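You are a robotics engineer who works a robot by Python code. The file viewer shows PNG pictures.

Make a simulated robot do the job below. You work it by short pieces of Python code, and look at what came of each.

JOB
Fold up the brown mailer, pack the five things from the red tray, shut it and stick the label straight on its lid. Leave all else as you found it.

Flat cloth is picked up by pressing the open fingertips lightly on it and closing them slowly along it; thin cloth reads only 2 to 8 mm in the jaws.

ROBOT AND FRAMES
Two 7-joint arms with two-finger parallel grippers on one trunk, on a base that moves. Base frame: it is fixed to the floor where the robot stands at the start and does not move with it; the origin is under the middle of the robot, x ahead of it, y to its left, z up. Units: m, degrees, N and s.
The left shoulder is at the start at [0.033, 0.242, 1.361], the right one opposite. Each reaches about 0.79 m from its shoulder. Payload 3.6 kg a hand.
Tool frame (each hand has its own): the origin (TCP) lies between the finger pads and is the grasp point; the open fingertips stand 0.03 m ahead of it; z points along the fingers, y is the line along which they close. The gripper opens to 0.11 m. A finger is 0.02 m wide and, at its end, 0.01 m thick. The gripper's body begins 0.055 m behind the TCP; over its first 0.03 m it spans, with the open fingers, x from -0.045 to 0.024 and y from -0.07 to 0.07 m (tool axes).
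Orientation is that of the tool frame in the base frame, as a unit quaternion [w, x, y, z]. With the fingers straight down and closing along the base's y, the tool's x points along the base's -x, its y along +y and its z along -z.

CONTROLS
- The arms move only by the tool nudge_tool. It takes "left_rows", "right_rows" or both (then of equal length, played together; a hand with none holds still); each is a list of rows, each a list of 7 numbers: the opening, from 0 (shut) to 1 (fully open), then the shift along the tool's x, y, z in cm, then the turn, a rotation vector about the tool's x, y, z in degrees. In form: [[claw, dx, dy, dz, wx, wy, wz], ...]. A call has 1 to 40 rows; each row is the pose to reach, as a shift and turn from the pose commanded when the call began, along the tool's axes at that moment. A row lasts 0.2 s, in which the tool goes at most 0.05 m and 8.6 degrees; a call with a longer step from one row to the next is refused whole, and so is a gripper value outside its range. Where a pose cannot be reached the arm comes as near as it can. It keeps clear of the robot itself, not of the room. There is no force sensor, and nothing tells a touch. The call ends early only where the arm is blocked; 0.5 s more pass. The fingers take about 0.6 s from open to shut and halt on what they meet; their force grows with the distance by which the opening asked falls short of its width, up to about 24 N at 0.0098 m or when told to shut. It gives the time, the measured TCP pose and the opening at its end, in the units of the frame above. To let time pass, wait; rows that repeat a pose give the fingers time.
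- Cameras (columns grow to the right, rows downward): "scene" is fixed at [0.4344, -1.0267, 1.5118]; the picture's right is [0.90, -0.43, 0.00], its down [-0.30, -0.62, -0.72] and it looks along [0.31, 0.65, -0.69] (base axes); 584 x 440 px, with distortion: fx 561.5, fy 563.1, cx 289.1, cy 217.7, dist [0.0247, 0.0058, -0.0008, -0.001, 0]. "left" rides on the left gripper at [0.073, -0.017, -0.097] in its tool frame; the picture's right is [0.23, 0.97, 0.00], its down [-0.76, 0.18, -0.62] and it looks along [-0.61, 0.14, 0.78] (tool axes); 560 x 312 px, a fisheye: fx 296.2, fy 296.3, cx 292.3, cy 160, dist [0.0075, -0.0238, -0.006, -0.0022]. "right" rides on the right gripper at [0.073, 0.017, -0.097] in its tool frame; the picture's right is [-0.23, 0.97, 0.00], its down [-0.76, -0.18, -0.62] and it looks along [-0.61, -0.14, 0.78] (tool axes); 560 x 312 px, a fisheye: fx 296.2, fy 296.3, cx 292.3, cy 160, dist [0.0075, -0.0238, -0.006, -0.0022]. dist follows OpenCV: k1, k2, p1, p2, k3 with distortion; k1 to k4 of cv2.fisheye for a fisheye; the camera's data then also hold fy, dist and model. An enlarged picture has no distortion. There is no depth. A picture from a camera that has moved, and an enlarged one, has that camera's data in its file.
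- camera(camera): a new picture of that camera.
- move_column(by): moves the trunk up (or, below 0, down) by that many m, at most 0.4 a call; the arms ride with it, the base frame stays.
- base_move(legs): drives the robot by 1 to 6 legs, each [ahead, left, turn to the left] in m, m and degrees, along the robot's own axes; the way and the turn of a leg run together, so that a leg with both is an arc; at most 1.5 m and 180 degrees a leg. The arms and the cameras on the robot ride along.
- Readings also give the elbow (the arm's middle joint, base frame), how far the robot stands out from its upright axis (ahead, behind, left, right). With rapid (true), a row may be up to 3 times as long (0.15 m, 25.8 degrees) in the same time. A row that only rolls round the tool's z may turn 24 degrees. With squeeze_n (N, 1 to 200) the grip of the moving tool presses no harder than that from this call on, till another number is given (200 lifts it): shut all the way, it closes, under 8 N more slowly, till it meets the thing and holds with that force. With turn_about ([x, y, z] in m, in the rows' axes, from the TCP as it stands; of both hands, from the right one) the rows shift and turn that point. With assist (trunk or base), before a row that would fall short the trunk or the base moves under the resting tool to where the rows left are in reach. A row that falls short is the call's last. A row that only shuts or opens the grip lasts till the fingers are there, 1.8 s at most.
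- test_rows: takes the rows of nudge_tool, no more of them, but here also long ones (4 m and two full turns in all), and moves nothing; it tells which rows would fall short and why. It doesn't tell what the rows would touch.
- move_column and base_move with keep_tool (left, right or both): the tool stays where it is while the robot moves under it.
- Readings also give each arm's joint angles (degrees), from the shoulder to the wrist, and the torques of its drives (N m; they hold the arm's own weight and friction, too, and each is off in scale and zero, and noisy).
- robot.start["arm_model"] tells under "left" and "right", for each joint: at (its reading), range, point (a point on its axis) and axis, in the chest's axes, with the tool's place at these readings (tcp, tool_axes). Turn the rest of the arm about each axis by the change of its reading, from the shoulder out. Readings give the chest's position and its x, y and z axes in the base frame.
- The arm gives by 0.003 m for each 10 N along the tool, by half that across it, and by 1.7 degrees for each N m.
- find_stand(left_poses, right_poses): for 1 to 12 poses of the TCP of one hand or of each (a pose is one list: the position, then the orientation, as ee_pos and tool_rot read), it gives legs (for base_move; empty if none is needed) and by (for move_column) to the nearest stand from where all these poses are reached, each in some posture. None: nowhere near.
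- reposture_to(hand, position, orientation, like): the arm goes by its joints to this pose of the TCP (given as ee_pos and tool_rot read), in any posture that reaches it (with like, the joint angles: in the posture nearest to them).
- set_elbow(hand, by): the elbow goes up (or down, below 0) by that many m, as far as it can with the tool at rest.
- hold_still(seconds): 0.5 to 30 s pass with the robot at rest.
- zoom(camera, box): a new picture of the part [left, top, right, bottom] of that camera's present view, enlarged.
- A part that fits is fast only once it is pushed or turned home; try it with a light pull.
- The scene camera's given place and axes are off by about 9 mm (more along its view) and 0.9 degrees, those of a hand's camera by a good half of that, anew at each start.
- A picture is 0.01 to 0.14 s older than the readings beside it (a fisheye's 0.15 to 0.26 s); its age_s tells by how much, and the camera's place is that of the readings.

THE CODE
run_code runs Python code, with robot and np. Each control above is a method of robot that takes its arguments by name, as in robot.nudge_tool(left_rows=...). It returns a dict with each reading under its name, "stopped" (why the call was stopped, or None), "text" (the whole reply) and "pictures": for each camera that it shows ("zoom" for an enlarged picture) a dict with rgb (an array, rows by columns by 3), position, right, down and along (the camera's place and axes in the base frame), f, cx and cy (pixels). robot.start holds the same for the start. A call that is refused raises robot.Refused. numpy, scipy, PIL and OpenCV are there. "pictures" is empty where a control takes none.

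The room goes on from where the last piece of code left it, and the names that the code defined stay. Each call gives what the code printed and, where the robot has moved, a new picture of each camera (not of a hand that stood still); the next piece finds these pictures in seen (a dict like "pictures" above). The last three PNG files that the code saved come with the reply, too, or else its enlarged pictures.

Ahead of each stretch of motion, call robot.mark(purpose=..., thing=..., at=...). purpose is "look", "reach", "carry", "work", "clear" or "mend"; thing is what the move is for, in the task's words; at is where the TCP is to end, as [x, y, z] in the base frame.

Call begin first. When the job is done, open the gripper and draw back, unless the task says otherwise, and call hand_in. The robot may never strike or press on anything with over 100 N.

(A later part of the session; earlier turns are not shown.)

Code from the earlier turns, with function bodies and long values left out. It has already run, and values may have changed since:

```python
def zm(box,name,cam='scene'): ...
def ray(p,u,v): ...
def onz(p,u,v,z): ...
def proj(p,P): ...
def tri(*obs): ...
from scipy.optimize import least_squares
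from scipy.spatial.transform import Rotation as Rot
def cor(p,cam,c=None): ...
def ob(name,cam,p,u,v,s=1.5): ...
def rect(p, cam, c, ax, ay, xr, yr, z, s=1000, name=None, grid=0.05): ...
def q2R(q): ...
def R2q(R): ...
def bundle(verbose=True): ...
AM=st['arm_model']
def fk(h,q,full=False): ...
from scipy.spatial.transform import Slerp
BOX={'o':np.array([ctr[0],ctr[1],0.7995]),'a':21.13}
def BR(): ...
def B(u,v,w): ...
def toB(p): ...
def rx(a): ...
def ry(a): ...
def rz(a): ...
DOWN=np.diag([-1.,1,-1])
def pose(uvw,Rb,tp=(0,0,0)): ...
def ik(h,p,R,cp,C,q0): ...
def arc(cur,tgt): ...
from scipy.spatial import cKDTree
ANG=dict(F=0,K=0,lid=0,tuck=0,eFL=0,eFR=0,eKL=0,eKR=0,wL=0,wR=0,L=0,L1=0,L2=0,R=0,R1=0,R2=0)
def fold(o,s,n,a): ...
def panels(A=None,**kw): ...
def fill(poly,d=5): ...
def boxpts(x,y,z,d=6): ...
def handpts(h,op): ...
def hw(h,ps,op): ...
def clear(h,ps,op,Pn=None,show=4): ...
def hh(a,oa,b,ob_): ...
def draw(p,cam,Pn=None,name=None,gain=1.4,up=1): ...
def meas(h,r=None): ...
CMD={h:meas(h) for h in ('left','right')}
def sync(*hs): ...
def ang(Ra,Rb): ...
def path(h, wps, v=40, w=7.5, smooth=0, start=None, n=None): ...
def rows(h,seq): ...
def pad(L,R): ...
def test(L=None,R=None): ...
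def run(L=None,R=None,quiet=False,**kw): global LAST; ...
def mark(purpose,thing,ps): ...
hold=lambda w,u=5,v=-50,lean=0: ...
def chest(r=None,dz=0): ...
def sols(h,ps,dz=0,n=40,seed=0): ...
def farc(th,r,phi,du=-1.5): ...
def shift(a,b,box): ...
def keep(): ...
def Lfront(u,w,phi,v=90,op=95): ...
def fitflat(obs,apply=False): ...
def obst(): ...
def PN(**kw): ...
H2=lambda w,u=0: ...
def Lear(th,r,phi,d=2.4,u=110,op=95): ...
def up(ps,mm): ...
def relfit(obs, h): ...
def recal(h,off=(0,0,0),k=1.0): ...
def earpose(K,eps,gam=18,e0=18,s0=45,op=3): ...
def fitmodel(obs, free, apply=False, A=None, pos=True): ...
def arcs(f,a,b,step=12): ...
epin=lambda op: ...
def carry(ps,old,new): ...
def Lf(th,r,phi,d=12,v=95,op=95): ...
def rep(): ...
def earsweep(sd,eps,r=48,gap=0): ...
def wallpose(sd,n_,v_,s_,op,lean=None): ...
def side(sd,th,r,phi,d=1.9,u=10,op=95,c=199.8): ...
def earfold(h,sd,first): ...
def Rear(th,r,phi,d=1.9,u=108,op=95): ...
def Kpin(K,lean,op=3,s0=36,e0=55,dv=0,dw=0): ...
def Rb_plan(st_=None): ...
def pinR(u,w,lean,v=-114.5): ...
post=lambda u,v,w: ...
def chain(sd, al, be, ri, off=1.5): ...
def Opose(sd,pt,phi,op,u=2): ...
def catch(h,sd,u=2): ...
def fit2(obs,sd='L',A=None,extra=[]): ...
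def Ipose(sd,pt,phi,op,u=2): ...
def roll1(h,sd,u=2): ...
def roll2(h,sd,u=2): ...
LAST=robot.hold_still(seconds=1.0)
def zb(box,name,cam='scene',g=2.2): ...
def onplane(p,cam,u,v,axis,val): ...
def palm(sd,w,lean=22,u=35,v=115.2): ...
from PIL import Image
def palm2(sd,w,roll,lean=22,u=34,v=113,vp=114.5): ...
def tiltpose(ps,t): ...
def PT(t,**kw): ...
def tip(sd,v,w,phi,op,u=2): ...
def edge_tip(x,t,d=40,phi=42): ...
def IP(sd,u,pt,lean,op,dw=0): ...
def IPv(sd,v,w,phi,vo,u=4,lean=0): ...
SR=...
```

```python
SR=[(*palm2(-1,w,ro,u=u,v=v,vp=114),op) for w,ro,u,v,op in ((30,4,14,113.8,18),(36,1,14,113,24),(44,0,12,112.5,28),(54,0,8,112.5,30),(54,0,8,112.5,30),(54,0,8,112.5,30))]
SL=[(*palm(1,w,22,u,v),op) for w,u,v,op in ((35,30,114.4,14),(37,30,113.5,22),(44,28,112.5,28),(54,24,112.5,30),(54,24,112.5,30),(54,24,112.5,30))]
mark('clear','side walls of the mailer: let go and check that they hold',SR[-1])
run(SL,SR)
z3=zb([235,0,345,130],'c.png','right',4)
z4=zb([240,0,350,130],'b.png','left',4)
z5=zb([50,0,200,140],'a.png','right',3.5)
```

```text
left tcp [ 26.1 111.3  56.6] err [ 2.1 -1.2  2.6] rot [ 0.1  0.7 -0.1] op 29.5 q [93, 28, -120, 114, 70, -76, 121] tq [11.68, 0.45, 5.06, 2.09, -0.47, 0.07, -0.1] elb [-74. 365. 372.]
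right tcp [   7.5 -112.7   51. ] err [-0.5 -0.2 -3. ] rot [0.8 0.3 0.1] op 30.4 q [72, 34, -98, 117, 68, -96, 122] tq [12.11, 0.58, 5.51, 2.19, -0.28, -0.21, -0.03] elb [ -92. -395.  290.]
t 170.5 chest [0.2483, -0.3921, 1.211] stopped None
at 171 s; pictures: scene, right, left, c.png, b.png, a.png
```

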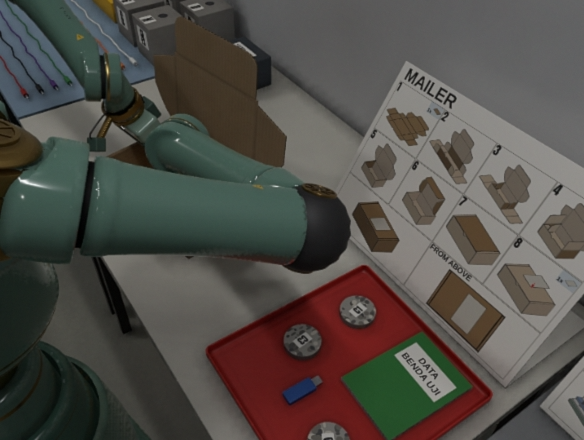

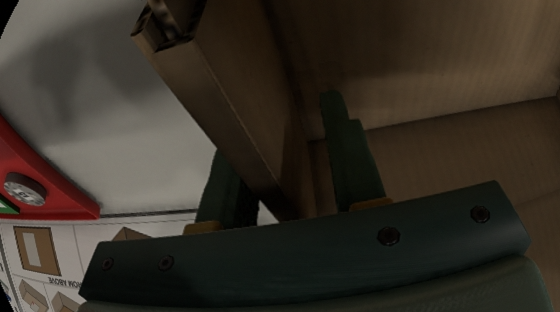

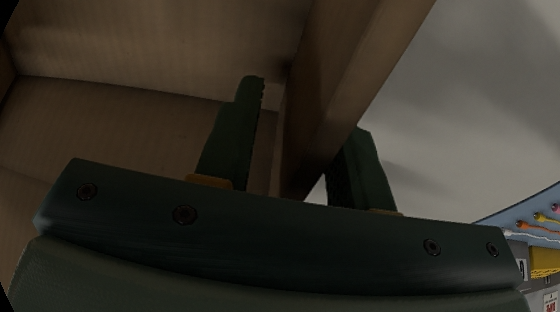

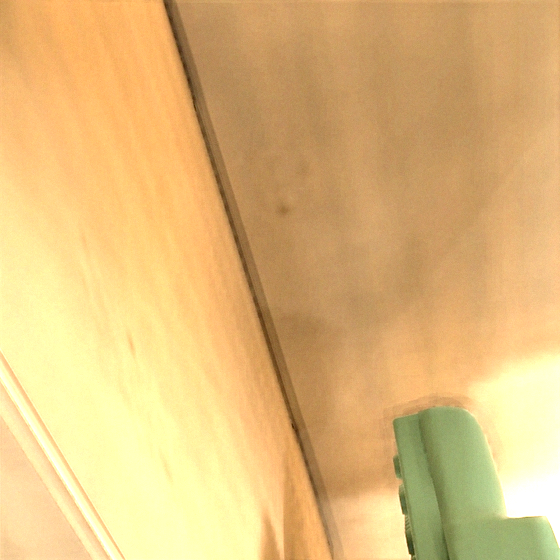

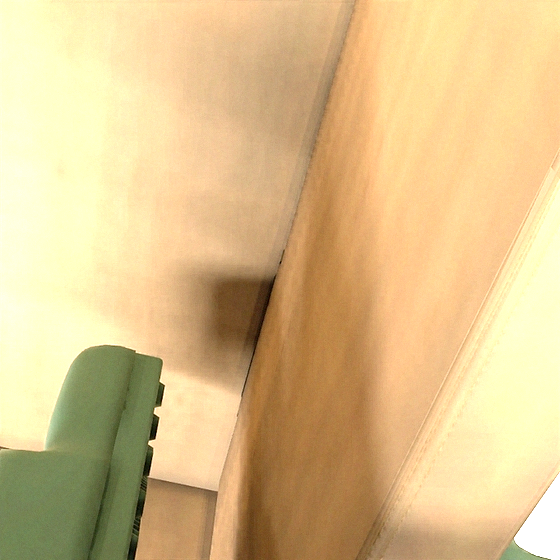

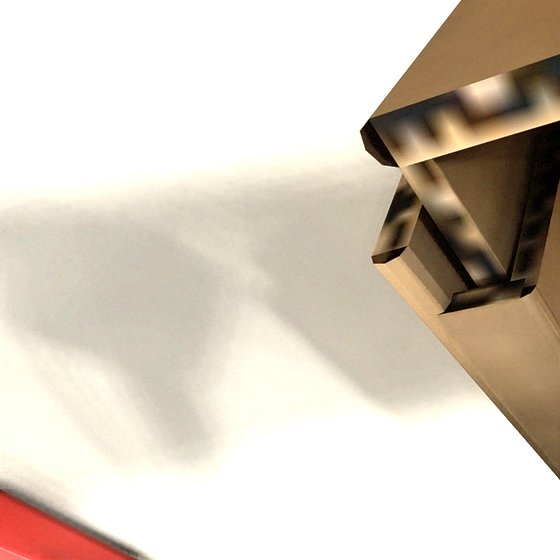

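```python
def R2q(R):
    q=Rot.from_matrix(R).as_quat();return [float(q[3]),float(q[0]),float(q[1]),float(q[2])]
def pl7(ps): return [float(x) for x in ps[0]]+R2q(ps[1])
HG=np.array([84.5,0,78.5]);WV=107.5
def wingpose(sd,al,fold_,s=125,e=52,tilt=0):
    # al: lid elevation; hand pinches the wing from its top edge
    Rl=ry(-(90-al))
    Rw=rz(-sd*(90-fold_))
    p=np.array([0,sd*WV,s])+Rw@np.array([-e,0,0])
    return pose(HG+Rl@p,Rl@Rw@ry(-tilt)@DOWN)
for al,fo in ((95,0),(95,45),(95,92),(70,92),(45,92)):
    ps=wingpose(1,al,fo);print(al,fo,toB(ps[0]).round(0),(BR().T@ps[1])[:,2].round(2),(BR().T@ps[1])[:,0].round(2))
Lp=[pl7(wingpose(1,al,fo)) for al,fo in ((95,0),(95,92),(70,92),(45,92))]
Rp=[pl7(wingpose(-1,al,fo)) for al,fo in ((95,0),(95,92),(70,92),(45,92))]
print(robot.find_stand(left_poses=Lp,right_poses=Rp)['text'])
```

```text
95 0 [ 95. 160. 203.] [-0.09  0.   -1.  ] [-0.  1.  0.]
95 45 [ 59. 144. 206.] [-0.09  0.   -1.  ] [-0.7   0.71  0.06]
95 92 [ 44. 106. 208.] [-0.09  0.   -1.  ] [-1.   -0.03  0.09]
70 92 [ -7. 106. 178.] [ 0.34 -0.   -0.94] [-0.94 -0.03 -0.34]
45 92 [-41. 106. 130.] [ 0.71  0.   -0.71] [-0.71 -0.03 -0.71]
legs: []
by: 0.0
at 171 s; pictures: scene
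```

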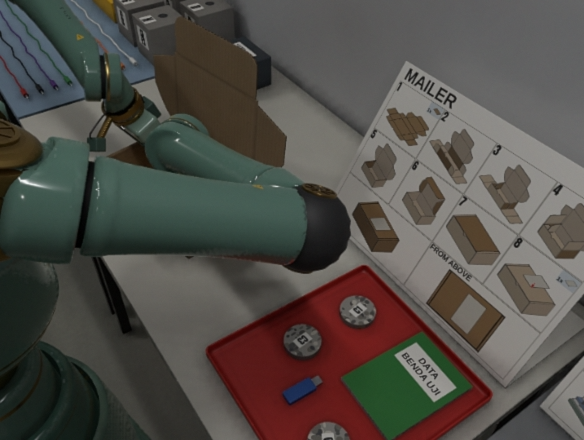

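```python
def seqB(sd):
    return [(*palm(sd,150,10,0,113),30.),(*pose((20,sd*175,250),rz(-sd*50)@DOWN),30.),(*up(wingpose(sd,95,0),60),30.)]+[(*wingpose(sd,al,fo),0.) for al,fo in ((95,0),(95,30),(95,60),(95,92),(80,92),(65,92),(55,92),(45,92))]
t=test(seqB(1),seqB(-1))
for h,sd in (('left',1),('right',-1)):
    for al,fo in ((95,0),(45,92)):
        s=sols(h,wingpose(sd,al,fo),n=12);print(h,al,fo,s[:1],s[-1:])
print(AM['left']['range'],AM['right']['range'])
```

```text
every row is in reach
left 95 0 [(7, [72, 28, -64, 87, -157, 138, 90], [-85.0, 361.0, 327.0])] [(36, [84, 31, -81, 87, 128, -120, 5], [-81.0, 375.0, 375.0])]
left 45 92 [(5, [-3, 7, -37, 139, 15, -113, 67], [-361.0, 253.0, 99.0])] [(1, [90, 25, -126, 139, 163, 115, -91], [-67.0, 347.0, 383.0])]
right 95 0 [(6, [72, 29, -63, 90, -158, 139, 93], [-70.0, -374.0, 324.0])] [(36, [84, 32, -82, 90, 128, -119, 9], [-65.0, -388.0, 377.0])]
right 45 92 [(6, [-6, 2, -38, 138, 8, -112, 65], [-365.0, -248.0, 99.0])] [(1, [111, 0, -144, 138, 63, -98, -171], [-43.0, -230.0, 490.0])]
[[-66.0, 170.0], [-23.0, 147.0], [-147.0, 147.0], [2.0, 144.0], [-164.0, 164.0], [-164.0, 164.0], [-172.0, 172.0]] [[-66.0, 170.0], [-23.0, 147.0], [-147.0, 147.0], [2.0, 144.0], [-164.0, 164.0], [-164.0, 164.0], [-172.0, 172.0]]
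at 171 s; pictures: scene
```

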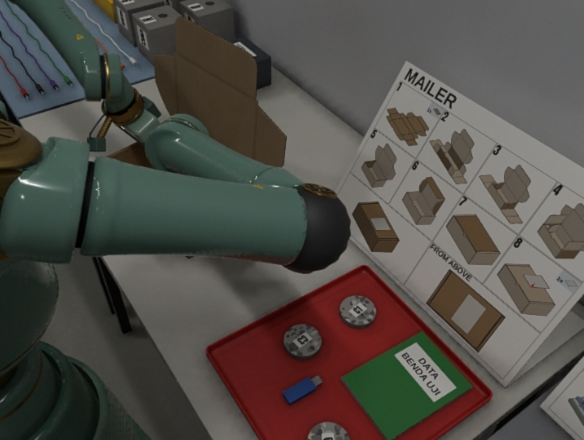

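```python
ANG.update(R=90,R1=90,R2=90,L=90,L1=90,L2=90,K=85,F=86,eKR=90,eKL=90,eFL=90,eFR=90)
def W(x,y,z,yaw,lean=0): return np.array([x,y,z],float),rz(yaw)@ry(-lean)@DOWN
BK=W(0.7655,-0.7408,0.872,6.4)
SR=path('right',[(palm(-1,130,14,-12,113),36,26),(pose((-10,-200,160),rz(-4)@ry(-6)@DOWN),70,36),(up(BK,45),110,42),(BK,110,22)],smooth=0.8);SR.append(SR[-1])
LW=up(wingpose(1,95,0),75)
SL=path('left',[(palm(1,130,14,0,113),30,26),(pose((10,150,235),rz(-42)@DOWN),30,30),(LW,30,30)],smooth=0.8)
test(SL,SR);print(len(SL),len(SR))
Pn=PN()
print([clear('left',s[:2],s[2],Pn,1)[0] for s in SL]);print([clear('right',s[:2],s[2],Pn,1)[0] for s in SR])
```

```text
every row is in reach
16 17
[(8.8, 'f+', 'L'), (8.9, 'f+', 'L'), (15.7, 'f+', 'L'), (31.4, 'f-', 'L1'), (47.7, 'f-', 'L1'), (58.7, 'body', 'wL'), (58.4, 'body', 'tuck'), (56.9, 'body', 'tuck'), (54.6, 'body', 'tuck'), (49.5, 'body', 'tuck'), (39.0, 'f+', 'wL'), (29.5, 'f+', 'wL'), (24.7, 'f+', 'wL'), (26.3, 'f+', 'wL'), (31.8, 'f+', 'wL'), (39.4, 'f+', 'wL')]
[(9.7, 'f-', 'R'), (10.8, 'f-', 'R'), (15.2, 'f+', 'R1'), (26.1, 'f+', 'R1'), (40.4, 'f+', 'R'), (62.1, 'f+', 'R'), (75.0, 'body', 'wR'), (92.0, 'body', 'wR'), (112.7, 'f-', 'table'), (107.5, 'f-', 'table'), (102.4, 'f-', 'table'), (97.3, 'f-', 'table'), (92.1, 'f-', 'table'), (82.0, 'f+', 'table'), (63.8, 'f+', 'table'), (42.8, 'f+', 'table'), (42.8, 'f+', 'table')]
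at 171 s; pictures: scene
```

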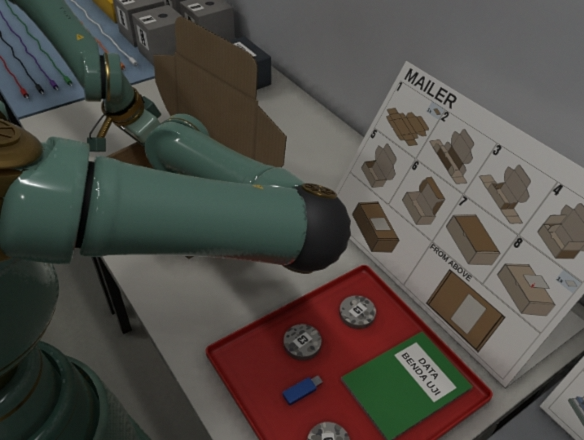

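```python
mark('reach','green booklet',SR[-1])
run(SL,SR)
pr=robot.camera(camera='right')['pictures']['right'];Image.fromarray(np.clip(pr['rgb']*1.6,0,255).astype(np.uint8)).resize((1120,624),Image.BICUBIC).save('a.png')
pl=robot.camera(camera='left')['pictures']['left'];draw(pl,'left',PN(),'b.png',1.8,2)
zs=zm([80,0,330,280],'c.png');draw(zs,'scene',PN(),'c.png',1.6)
```

```text
left tcp [ 99.2 157.8 281.4] err [ 3.8 -1.7  3.4] rot [-0.   0.6 -0.5] op 29.5 q [109, 30, -97, 85, 142, -115, 0] tq [14.08, 0.94, 5.82, 0.0, -0.11, 0.21, -0.08] elb [-79. 370. 464.]
right tcp [  -6.7 -518.1   62.7] err [ -0.6   0.1 -10.1] rot [1.  0.5 0. ] op 109.3 q [70, 80, -87, 92, 108, -78, 49] tq [7.67, 6.45, 5.57, -0.3, 0.02, -0.06, -0.06] elb [-265. -553.  377.]
t 174.1 chest [0.2485, -0.3924, 1.2109] stopped None
at 174 s; pictures: scene, right, left, a.png, b.png, c.png
```

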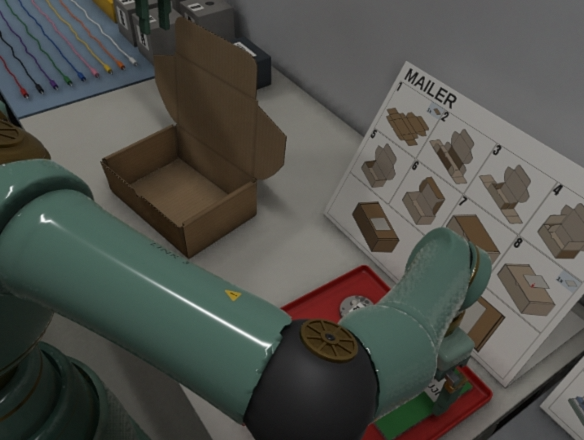

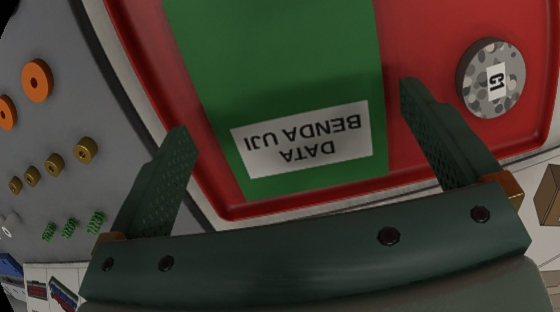

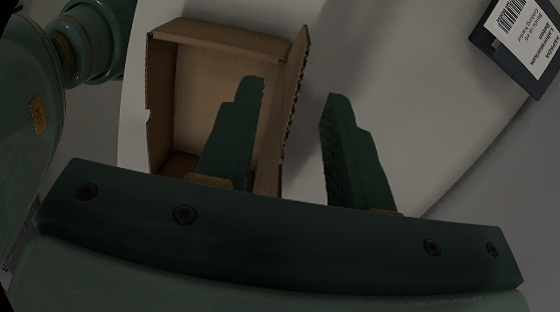

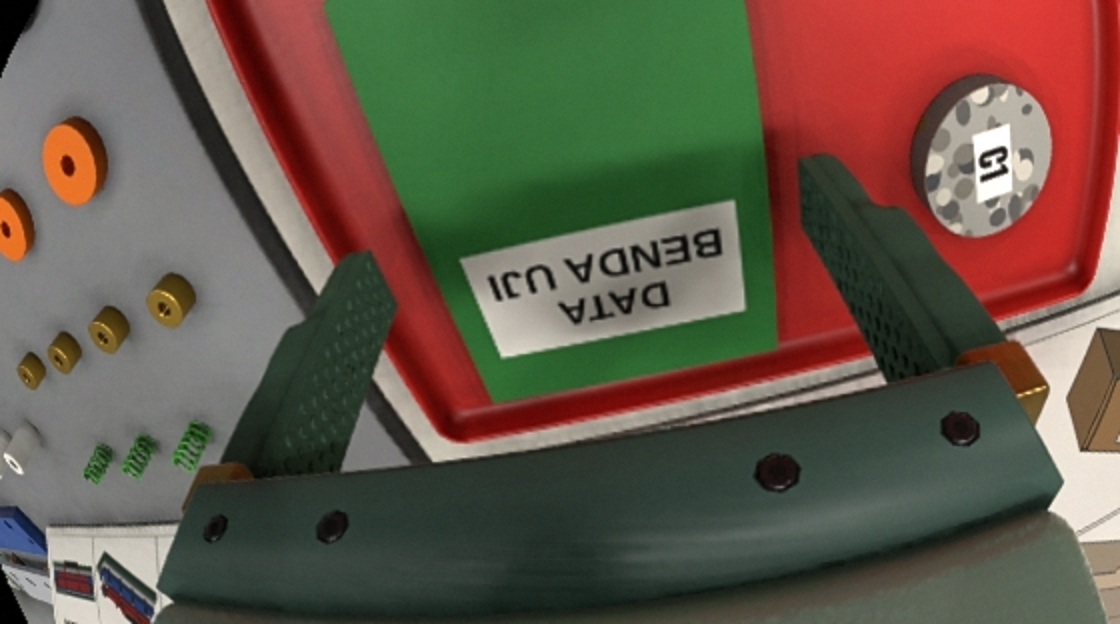

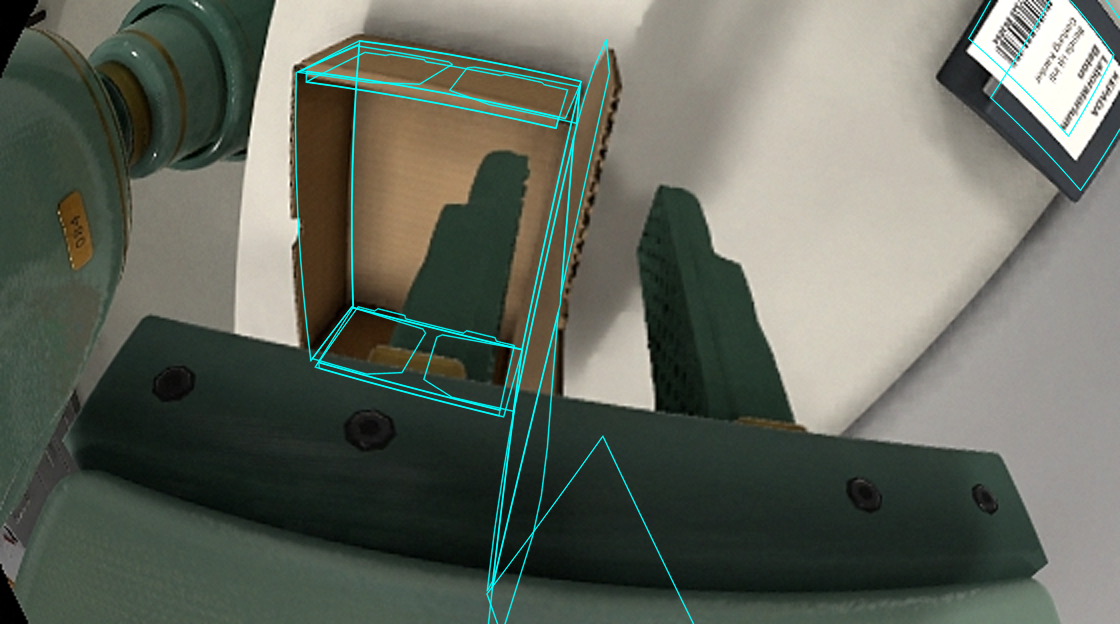

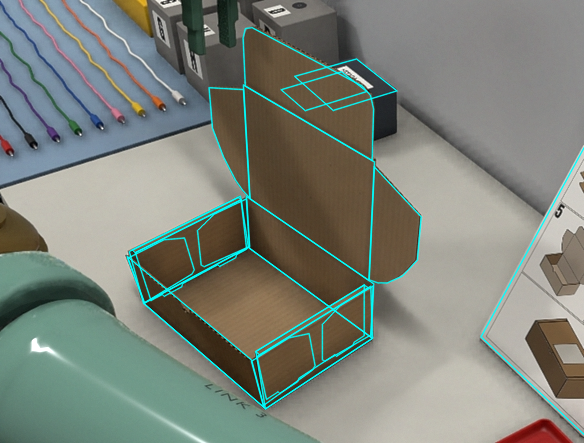

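```python
sync()
c=cor(pr,'right');im=pr['rgb'].astype(float);g=im[...,1]-im[...,0]
def edge_x(y,x0,x1):
    r=g[y,x0:x1];s=np.sign(r);i=np.where(s[:-1]*s[1:]<0)[0]
    mid=(r[:3].mean()+r[-3:].mean())/2;r=r-mid;i=np.where(r[:-1]*r[1:]<=0)[0][0];return x0+i+r[i]/(r[i]-r[i+1])
EL=[(edge_x(y,int(164+(y-8)*0.42)-10,int(164+(y-8)*0.42)+10),y) for y in range(15,195,12)]
ER=[(edge_x(y,int(374+y*0.1)-9,int(374+y*0.1)+9),y) for y in range(5,170,12)]
tcp,Rt=meas('right')
for z in (0.805,0.808,0.811,0.814):
    out=[]
    for E in (EL,ER):
        Q=np.array([onz(c,u,v,z) for u,v in E]);Q=(Q-tcp)@Rt*1000;k=np.polyfit(Q[:,0],Q[:,1],1);out.append((k[1].round(2),np.degrees(k[0]).round(2),np.std(Q[:,1]-np.polyval(k,Q[:,0])).round(2)))
    print(z,out,'width',(out[1][0]-out[0][0]).round(1),'far',[((onz(c,u,v,z)-tcp)@Rt*1000).round(1) for u,v in ((247,201),(389,173))])
for x in (10,-10):
    print([proj(c,tcp+Rt@np.array([x,s*54.65,30])/1000)[0].round(1) for s in (-1,1)])
z1=zb([140,100,230,190],'a.png','right',2);z2=zb([360,50,450,140],'b.png','right',2)
print(tcp)
```

```text
0.805 [(np.float64(-55.79), np.float64(-0.21), np.float64(0.06)), (np.float64(53.6), np.float64(-0.07), np.float64(0.05))] width 109.4 far [array([-80.2, -54.9,  55. ]), array([-78.8,  54.1,  56.7])]
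0.808 [(np.float64(-54.41), np.float64(-0.21), np.float64(0.06)), (np.float64(52.91), np.float64(-0.07), np.float64(0.05))] width 107.3 far [array([-77.4, -53.5,  52.1]), array([-75.9,  53.4,  53.7])]
0.811 [(np.float64(-53.03), np.float64(-0.21), np.float64(0.05)), (np.float64(52.22), np.float64(-0.07), np.float64(0.05))] width 105.2 far [array([-74.5, -52.2,  49.2]), array([-73.1,  52.7,  50.7])]
0.814 [(np.float64(-51.65), np.float64(-0.21), np.float64(0.05)), (np.float64(51.54), np.float64(-0.07), np.float64(0.05))] width 103.2 far [array([-71.6, -50.8,  46.2]), array([-70.2,  52. ,  47.8])]
[array([188. , 119.4]), array([396.5,  74.9])]
[array([202.3, 148.7]), array([398.5, 109.7])]
[ 0.7649 -0.7409  0.8619]
at 174 s; pictures: a.png, b.png
```

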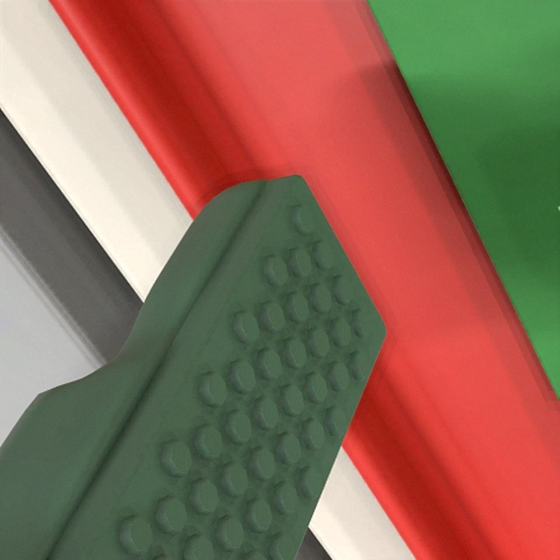

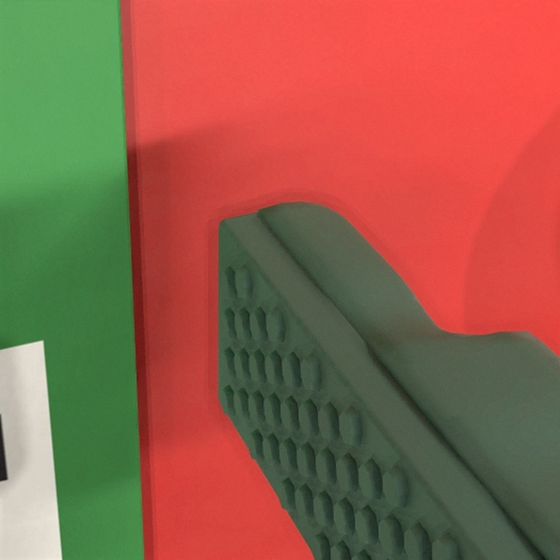

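```python
cb=tcp+Rt@np.array([0,-0.4,50])/1000;yaw=np.degrees(np.arctan2(-Rt[1,0],-Rt[0,0]));print(cb,yaw)
GB=W(cb[0],cb[1],0.8345,yaw+0.1)
SR=path('right',[(up(GB,12),110,8),(GB,110,5)]);SR+=[SR[-1]]
mark('reach','green booklet',SR[-1]);run(R=SR)
z1=zb([140,100,230,190],'a.png','right',2);z2=zb([360,50,450,140],'b.png','right',2)
print(meas('right')[0])
```

```text
[ 0.7642 -0.7406  0.8119] 6.428836033709804
left tcp [ 99.6 157.8 281.8] err [0.4 0.1 0.4] rot [ 0.1 -0.1  0.2] op 29.5 q [109, 30, -97, 85, 142, -115, 1] tq [14.34, 0.47, 5.95, 0.07, -0.05, 0.21, -0.12] elb [-79. 370. 464.]
right tcp [  -5.8 -517.6   35.1] err [ 1.5  0.  -0.2] rot [ 0.3 -0.1 -0.1] op 109.3 q [71, 78, -93, 90, 104, -72, 48] tq [8.45, 5.91, 5.75, -0.23, 0.04, -0.1, 0.0] elb [-261. -551.  366.]
t 175.4 chest [0.2491, -0.3896, 1.2102] stopped None
[ 0.7656 -0.7401  0.8343]
at 175 s; pictures: scene, right, a.png, b.png
```

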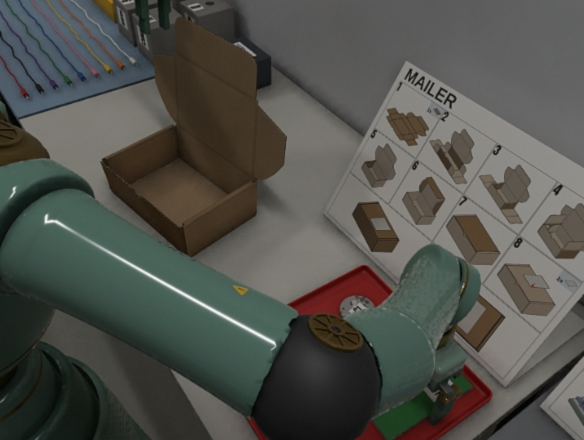

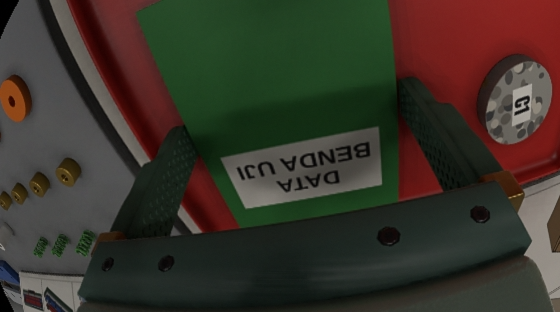

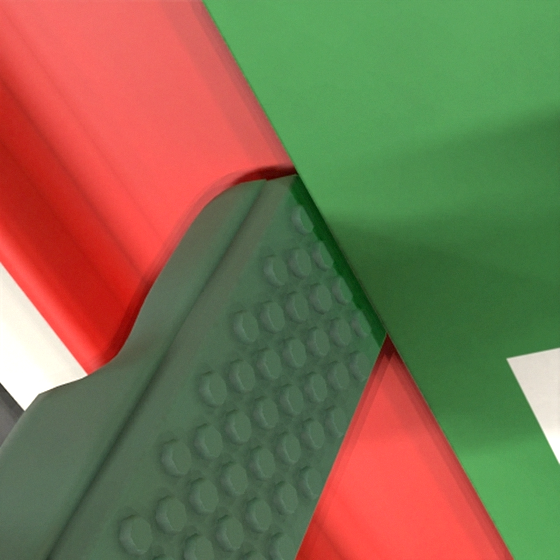

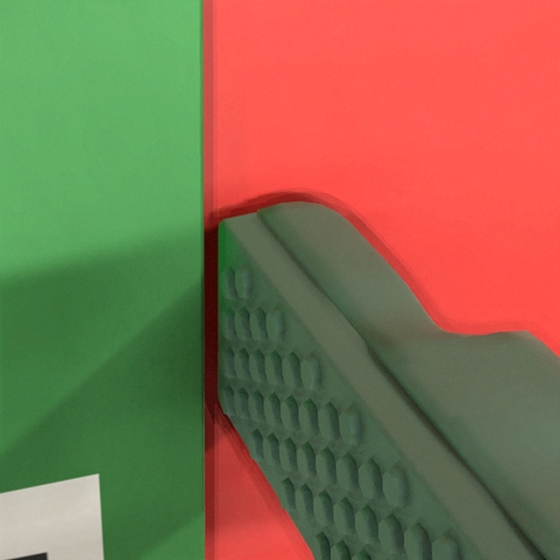

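```python
mark('carry','green booklet',pose((2,0,35.5),rz(90)@DOWN))
run(R=[(*GB,96.),(*GB,96.)],quiet=True);o=LAST['right_opening']*1000;print(o);assert 100<o<107
yb=yaw-BOX['a'];pb=toB(GB[0])
def BP(u,v,w,yw): return pose((u,v,w),rz(yw)@DOWN)
SR=path('right',[(up(GB,30),96,14),(BP(-20,-470,125,yb+14),96,30),(BP(-30,-200,150,62),96,38),(BP(-5,-15,148,90),96,38),(BP(1,0,115,90),96,22),(BP(2,0,50,90),96,18)],smooth=0.9);SR.append(SR[-1])
Pn=PN();test(R=SR)
def bookclear(ps):
    Rb=BR().T@ps[1];Q=boxpts((-74,74),(-52.5,52.5),(23,32),4)@Rb.T+toB(ps[0]);t=cKDTree(Q)
    return min((round(float(t.query(fill(pg))[0].min())-1.4),k) for k,pg in Pn.items())
print([bookclear(s) for s in SR]);print([clear('right',s[:2],105,Pn,1)[0] for s in SR[-10:]]);print(min(hh(LW,30,s[:2],105) for s in SR[-10:]))
```

```text
104.3
every row is in reach
[(42, 'sheet'), (51, 'sheet'), (66, 'sheet'), (80, 'sheet'), (91, 'sheet'), (98, 'sheet'), (103, 'sheet'), (109, 'sheet'), (115, 'wR'), (101, 'wR'), (75, 'R'), (49, 'R'), (35, 'R'), (34, 'wR'), (34, 'lid'), (35, 'R'), (35, 'R'), (33, 'R'), (33, 'R1'), (30, 'F'), (28, 'K'), (27, 'K'), (25, 'K'), (15, 'base'), (15, 'base')]
[(37.2, 'f-', 'R'), (33.5, 'f-', 'lid'), (28.9, 'f-', 'lid'), (24.2, 'f-', 'lid'), (19.7, 'f-', 'lid'), (16.6, 'f-', 'lid'), (14.7, 'f-', 'K'), (12.9, 'f-', 'K'), (11.2, 'f-', 'K'), (11.2, 'f-', 'K')]
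81.9
at 176 s; pictures: scene, right
```

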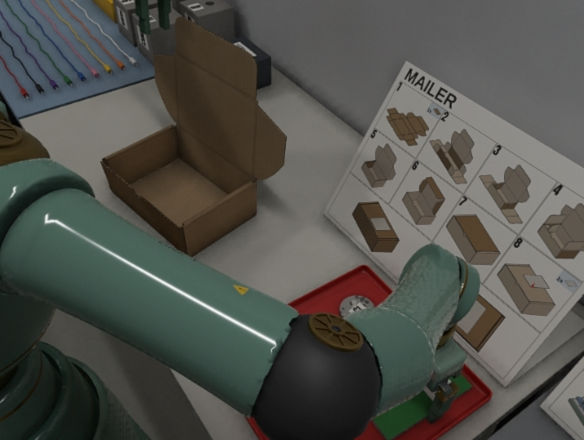

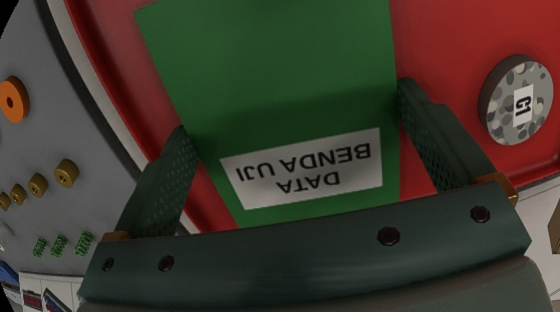

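```python
run(R=SR)
pl=robot.camera(camera='left')['pictures']['left'];z=zb([130,0,310,180],'b.png','left',2.0)
pr=robot.camera(camera='right')['pictures']['right'];draw(pr,'right',PN(),'a.png',2.5,2)
```

```text
left tcp [100.1 157.7 280. ] err [ 0.8 -0.1 -1.4] rot [ 0.1 -0.1  0.2] op 29.5 q [109, 30, -97, 85, 142, -115, 0] tq [14.21, 0.55, 5.87, 0.02, 0.0, 0.19, -0.1] elb [-81. 367. 461.]
right tcp [ 2.  -0.9 47.9] err [-0.  -0.9 -2.1] rot [ 0.1 -0.1 -0.1] op 104.3 q [72, 11, -91, 91, 97, -102, 24] tq [14.26, -1.28, 6.03, 2.6, 0.05, -0.07, -0.03] elb [ -64. -281.  274.]
t 181.6 chest [0.2482, -0.3916, 1.2111] stopped None
at 182 s; pictures: scene, right, b.png, a.png
```

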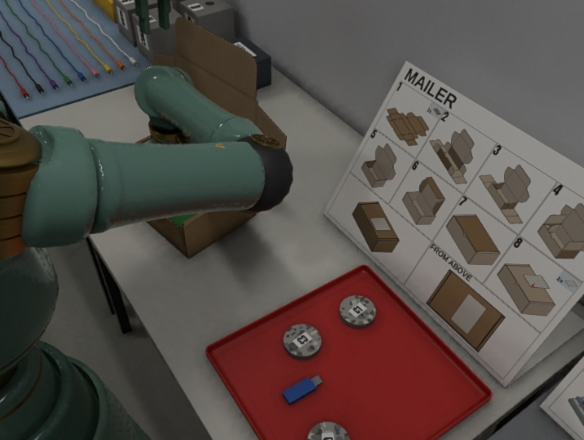

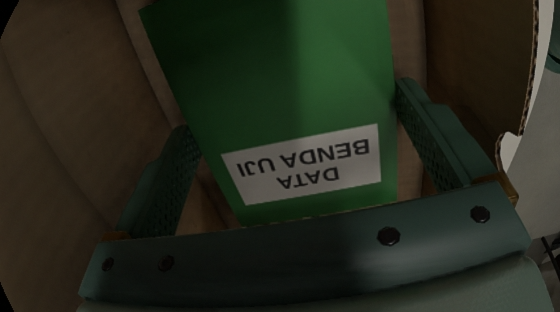

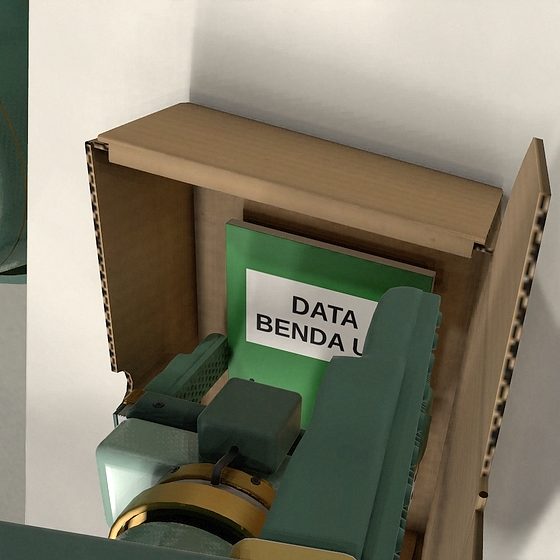

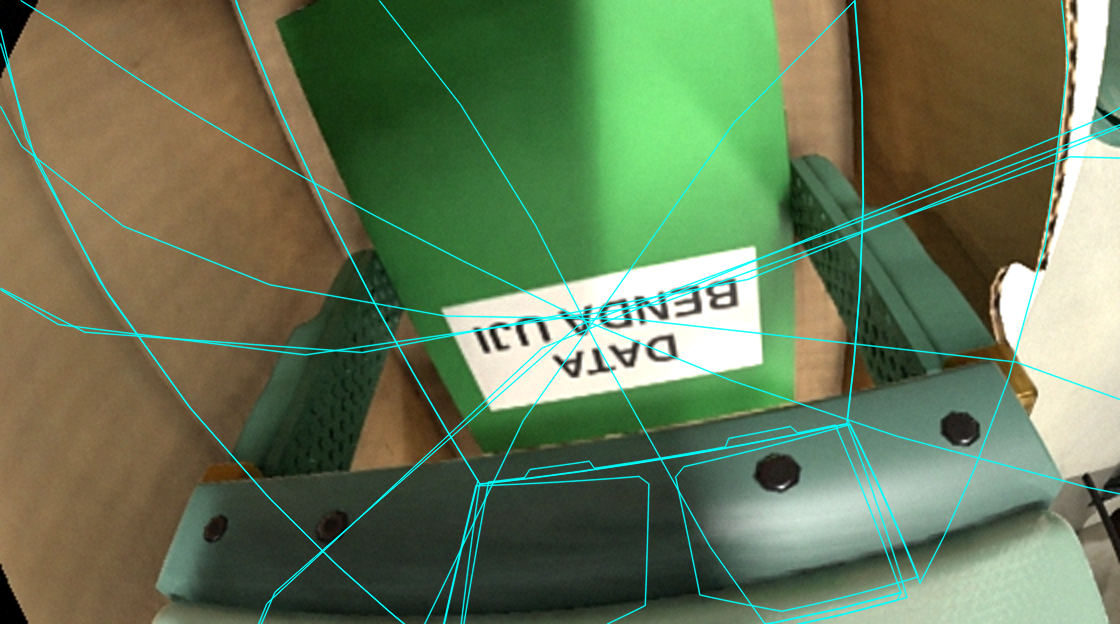

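```python
ps=robot.camera(camera='scene')['pictures']['scene']
for nm,p in (('C1',(358,309.5)),('C3',(302.5,339.5))): print(nm,onz(cor(ps,'scene'),*p,0.816))
P0=BP(2,0,36.6,90)
SR=[(*BP(2,0,42,90),96.),(*P0,96.),(*P0,96.),(*P0,110.),(*P0,110.)]
run(R=SR,quiet=True);print(toB(meas('right')[0]),LAST['right_opening'])
YB=BOX['a']
G1=W(0.761,-0.610,0.8355,YB)
SR=path('right',[(BP(2,0,112,90),110,22),(BP(-8,-40,140,80),100,30),(pose(toB(G1[0])+[-8,40,85],rz(8)@DOWN),78,38),(up(G1,32),76,24)],smooth=0.8);SR.append(SR[-1])
print([clear('right',s[:2],s[2],Pn,1)[0] for s in SR])
mark('reach','disc C1',G1);run(R=SR)
pl=robot.camera(camera='left')['pictures']['left'];z=zb([130,0,310,180],'b.png','left',2.0)
```

```text
C1 [ 0.7621 -0.6095  0.816 ]
C3 [ 0.6609 -0.6228  0.816 ]
[ 1.9643  0.3083 34.3   ] 0.1096
[(9.3, 'f-', 'K'), (11.2, 'f-', 'K'), (13.4, 'f-', 'lid'), (19.0, 'f-', 'lid'), (26.6, 'f-', 'lid'), (29.0, 'f-', 'lid'), (24.9, 'f-', 'R'), (23.0, 'f+', 'R1'), (21.1, 'f+', 'R'), (28.5, 'body', 'wR'), (46.6, 'body', 'wR'), (60.6, 'body', 'wR'), (74.7, 'body', 'wR'), (93.4, 'f+', 'table'), (88.6, 'f+', 'table'), (75.2, 'f+', 'table'), (56.8, 'f+', 'table'), (38.3, 'f+', 'table'), (38.3, 'f+', 'table')]
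left tcp [100.1 157.4 279.9] err [ 0.8 -0.3 -1.5] rot [ 0.1 -0.1  0.2] op 29.5 q [109, 30, -97, 85, 142, -115, 0] tq [14.19, 0.01, 5.81, -0.11, -0.03, 0.15, -0.09] elb [-79. 367. 466.]
right tcp [  34.1 -391.6   69.4] err [-0.9  2.4  1.1] rot [0. 0. 0.] op 75.6 q [75, 67, -89, 100, 102, -86, 61] tq [10.48, 4.31, 6.04, 0.7, -0.01, -0.03, 0.02] elb [-204. -522.  355.]
t 187.7 chest [0.2485, -0.3917, 1.2106] stopped None
at 188 s; pictures: scene, right, b.png
```

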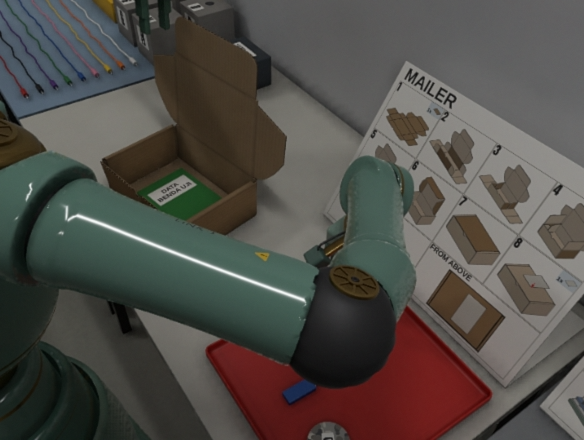

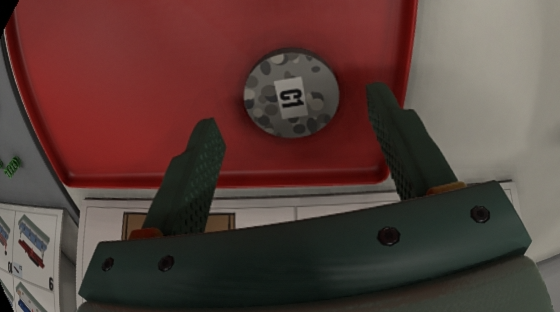

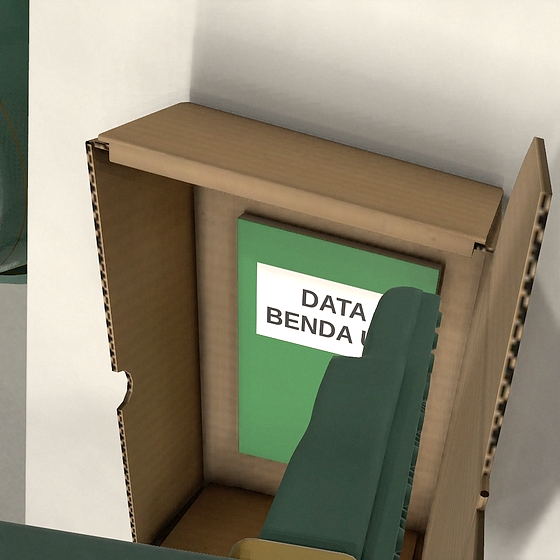

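```python
def circ(pic,pts,z=0.816):
    Q=np.array([onz(cor(pic,'right'),u,v,z)[:2] for u,v in pts])
    s=least_squares(lambda x:np.linalg.norm(Q-x[:2],axis=1)-x[2],[*Q.mean(0),0.027]);return s.x
def cycle(G,place,wmin,wmax,name,nxt,nop,opn,grip,rel):
    recal('right',k=0.6)
    SR=path('right',[(G,opn,14)]);SR+=[(*G,grip),(*G,grip)]
    mark('reach',name,G);run(R=SR,quiet=True);o=LAST['right_opening']*1000;print('grip',o,meas('right')[0]-G[0])
    assert wmin<o<wmax and not LAST['stopped']
    g=toB(G[0]);p=toB(place[0])
    mid=lambda f:Slerp([0,1],Rot.from_matrix([G[1],place[1]]))(f).as_matrix()
    SR=path('right',[(up(G,30),grip,16),((B(g[0]*0.7+p[0]*0.3,g[1]+45,112),mid(0.2)),grip,34),((B(min(p[0],10),-175,146),mid(0.8)),grip,40),((B(p[0],p[1]-15,140),place[1]),grip,40),(up(place,55),grip,26),(up(place,8),grip,20),(place,grip,6)],smooth=0.9)
    SR+=[(*place,grip),(*place,rel),(*place,rel)]
    cl=min(clear('right',s[:2],o+8,Pn,1)[0] for s in SR[4:-6]);print('clear',cl,hh(LW,30,place,rel));assert cl[0]>8
    mark('carry',name,place);run(R=SR,quiet=True);print('placed',toB(meas('right')[0]).round(1),LAST['right_opening'],LAST['stopped'])
    if nxt is None or LAST['stopped']: return
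    H=up(nxt[1],32);n=toB(nxt[1][0]);mid=lambda f:Slerp([0,1],Rot.from_matrix([place[1],H[1]]))(f).as_matrix()
    SR=path('right',[(up(place,25),rel,16),((B(p[0],p[1]-4,120),place[1]),rel,28),((B(min(p[0],10),min(p[1]-40,-70),142),mid(0.1)),rel,36),((B(min(n[0],0),-190,140),mid(0.4)),nop,40),((B(n[0],n[1]+35,105),H[1]),nop,40),(H,nop,24)],smooth=0.9);SR.append(SR[-1])
    cl=min(clear('right',s[:2],s[2],Pn,1)[0] for s in SR[2:]);print('clear',cl);assert cl[0]>8
    mark('reach',nxt[0],nxt[1]);run(R=SR)
pr=robot.camera(camera='right')['pictures']['right']
x=circ(pr,[(244,97),(338,95),(292,138),(290,53),(257,126),(326,125)]);print(x)
G1=W(x[0],x[1],0.8355,YB)
G3=W(0.6602,-0.6232,0.8355,YB)
cycle(G1,BP(25,45,44.5,0),50,58,'disc C1',('disc C3',G3),74,76,46.,68.)
z=zb([130,0,310,180],'b.png','left',2.0)
```

```text
[ 0.7609 -0.6079  0.0273]
grip 53.6 [ 0.0023 -0.0002  0.0004]
clear (18.9, 'body', 'lid') 62.2
placed [24.3 42.9 42.5] 0.0678 None
clear (21.4, 'body', 'lid')
left tcp [ 99.8 157.5 280. ] err [ 0.6 -0.2 -1.4] rot [ 0.1 -0.1  0.2] op 29.5 q [109, 30, -97, 85, 142, -115, 0] tq [14.41, -0.03, 5.81, -0.05, -0.02, 0.14, -0.1] elb [-79. 367. 466.]
right tcp [ -63.  -371.6   66.5] err [ 1.1 -0.2 -1.8] rot [-0.1  0.  -0.1] op 73.7 q [75, 79, -97, 122, 93, -81, 72] tq [7.93, 3.94, 5.19, 1.17, 0.0, -0.2, 0.0] elb [-257. -552.  372.]
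t 197.8 chest [0.2482, -0.3917, 1.2107] stopped None
at 198 s; pictures: scene, right, b.png
```

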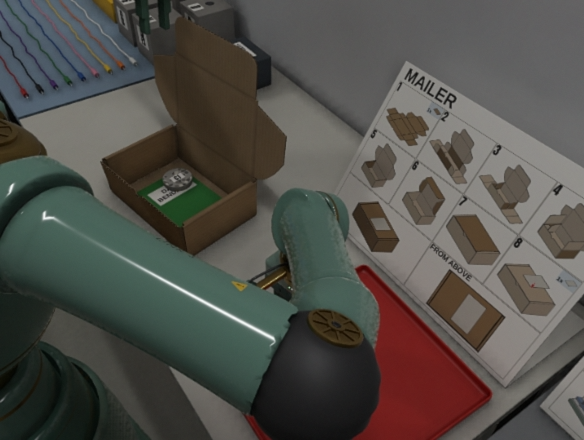

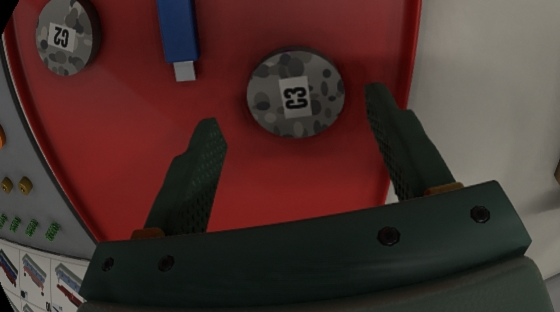

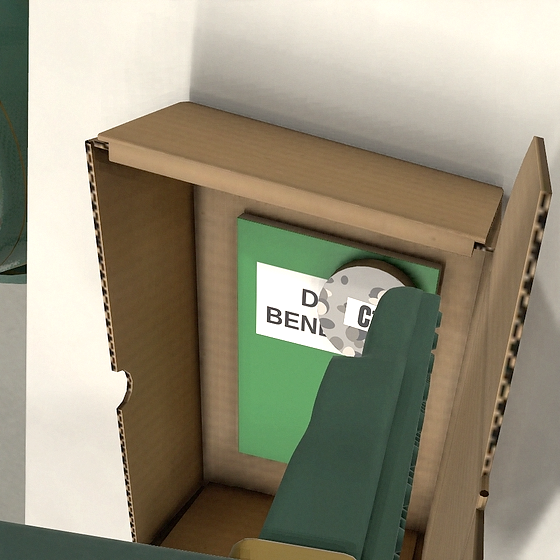

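```python
pr=robot.camera(camera='right')['pictures']['right']
x3=circ(pr,[(247,97),(344,95),(296,138),(295,52),(260,126),(331,125)]);x2=circ(pr,[(37,30),(92,42),(70,75),(48,62),(86,62),(55,2)]);print(x3,x2)
U=[toB(onz(cor(pr,'right'),u,v,z)).round(1) for u,v,z in ((176,81,0.81),(196,80,0.81),(163,62,0.813),(196,59,0.813),(155,0,0.813),(191,0,0.813))];print(U)
G3=W(x3[0],x3[1],0.8355,YB);print(toB(G3[0]))
G2=W(x2[0],x2[1],0.8355,YB-6)
assert toB(G3[0])[1]-47>U[1][1]+3
cycle(G3,BP(25,-30,45.2,0),50,58,'disc C3',('disc C2',G2),74,74,46.,68.)
z=zb([130,0,310,180],'b.png','left',2.0)
```

```text
[ 0.6606 -0.6223  0.0275] [ 0.625  -0.773   0.0261]
[array([ -90.3, -437.1,   10.8]), array([ -87.1, -424.7,   10.8]), array([-104.8, -438.4,   13.8]), array([-100. , -418.5,   13.8]), array([-140.3, -428.8,   13.8]), array([-132.5, -409.5,   13.8])]
[ -63.3773 -370.7061   36.3   ]
grip 53.699999999999996 [-0.0005  0.0001 -0.0004]
clear (18.9, 'body', 'lid') 115.8
placed [ 22.9 -29.9  44.7] 0.0676 None
clear (22.1, 'body', 'lid')
left tcp [100.2 157.6 279.8] err [ 0.9 -0.1 -1.6] rot [ 0.1 -0.1  0.2] op 29.5 q [109, 30, -97, 85, 142, -115, 0] tq [14.36, 0.06, 5.79, -0.27, 0.02, 0.14, -0.11] elb [-80. 369. 463.]
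right tcp [-127.7 -182.7  139.5] err [ 21.4 317.   71.2] rot [-0.   0.4  3.6] op 73.7 q [89, 50, -103, 144, 103, -100, 130] tq [8.86, 1.03, 4.54, 0.88, -0.05, 0.0, -0.03] elb [-121. -468.  370.]
t 206.7 chest [0.2484, -0.392, 1.2103] stopped None
at 207 s; pictures: scene, right, b.png
```

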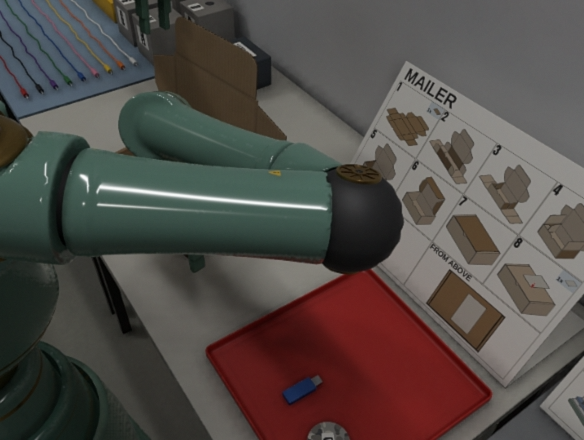

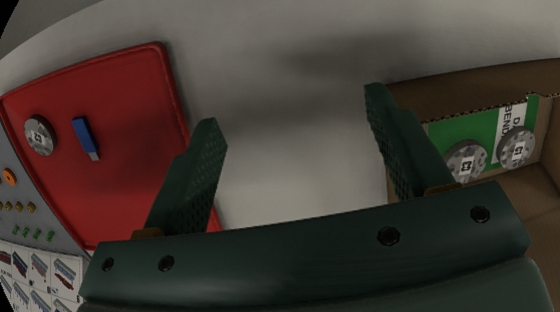

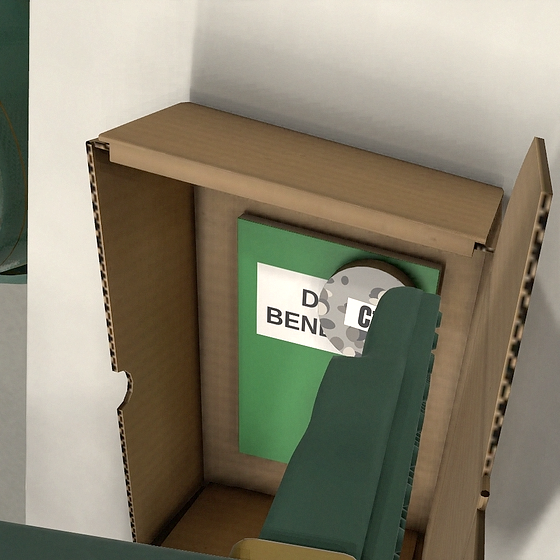

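```python
print(LAST['text'][-400:]);sync('right')
H=up(G2,32);n=toB(G2[0])
SR=path('right',[((B(-95,-270,132),Slerp([0,1],Rot.from_matrix([CMD['right'][1],H[1]]))(0.4).as_matrix()),74,34),((B(-115,-420,110),H[1]),74,40),((B(n[0]+4,n[1]+8,88),H[1]),74,34),(H,74,20)],smooth=0.8);SR.append(SR[-1])
t=test(R=SR)
if 'every row' in t['text']:
    mark('reach','disc C2',G2);run(R=SR)
```

```text
4 at its end (1 is at the shoulder); short by 0.024 m and 0.0 degrees)
right joints allow a turn about the tool's z of: [40.0, -310.0]
trunk travel left (down, up): [-0.325, 0.438]
robot x, y, heading: [0.2048, -0.4034, 21.6]
stands out: [0.593, 0.281, 0.443, 0.53]
chest position: [0.2484, -0.392, 1.2103]
chest axes: [[0.9228, 0.3637, -0.1272], [-0.3667, 0.9303, -0.0001], [0.1183, 0.0467, 0.9919]]
every row is in reach
left tcp [ 99.7 157.4 280.1] err [ 0.5 -0.4 -1.3] rot [ 0.1 -0.1  0.2] op 29.5 q [109, 30, -97, 85, 142, -115, 0] tq [14.66, 0.31, 6.05, 0.11, -0.1, 0.22, -0.07] elb [-80. 369. 463.]
right tcp [-147.9 -501.3   64.1] err [ 1.1 -1.6 -4.2] rot [-0.2 -0.2  0.4] op 73.7 q [80, 103, -108, 120, 93, -68, 46] tq [2.14, 3.28, 4.54, 0.67, -0.06, -0.02, 0.02] elb [-383. -561.  411.]
t 209.6 chest [0.248, -0.3924, 1.2107] stopped None
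at 210 s; pictures: scene, right
```

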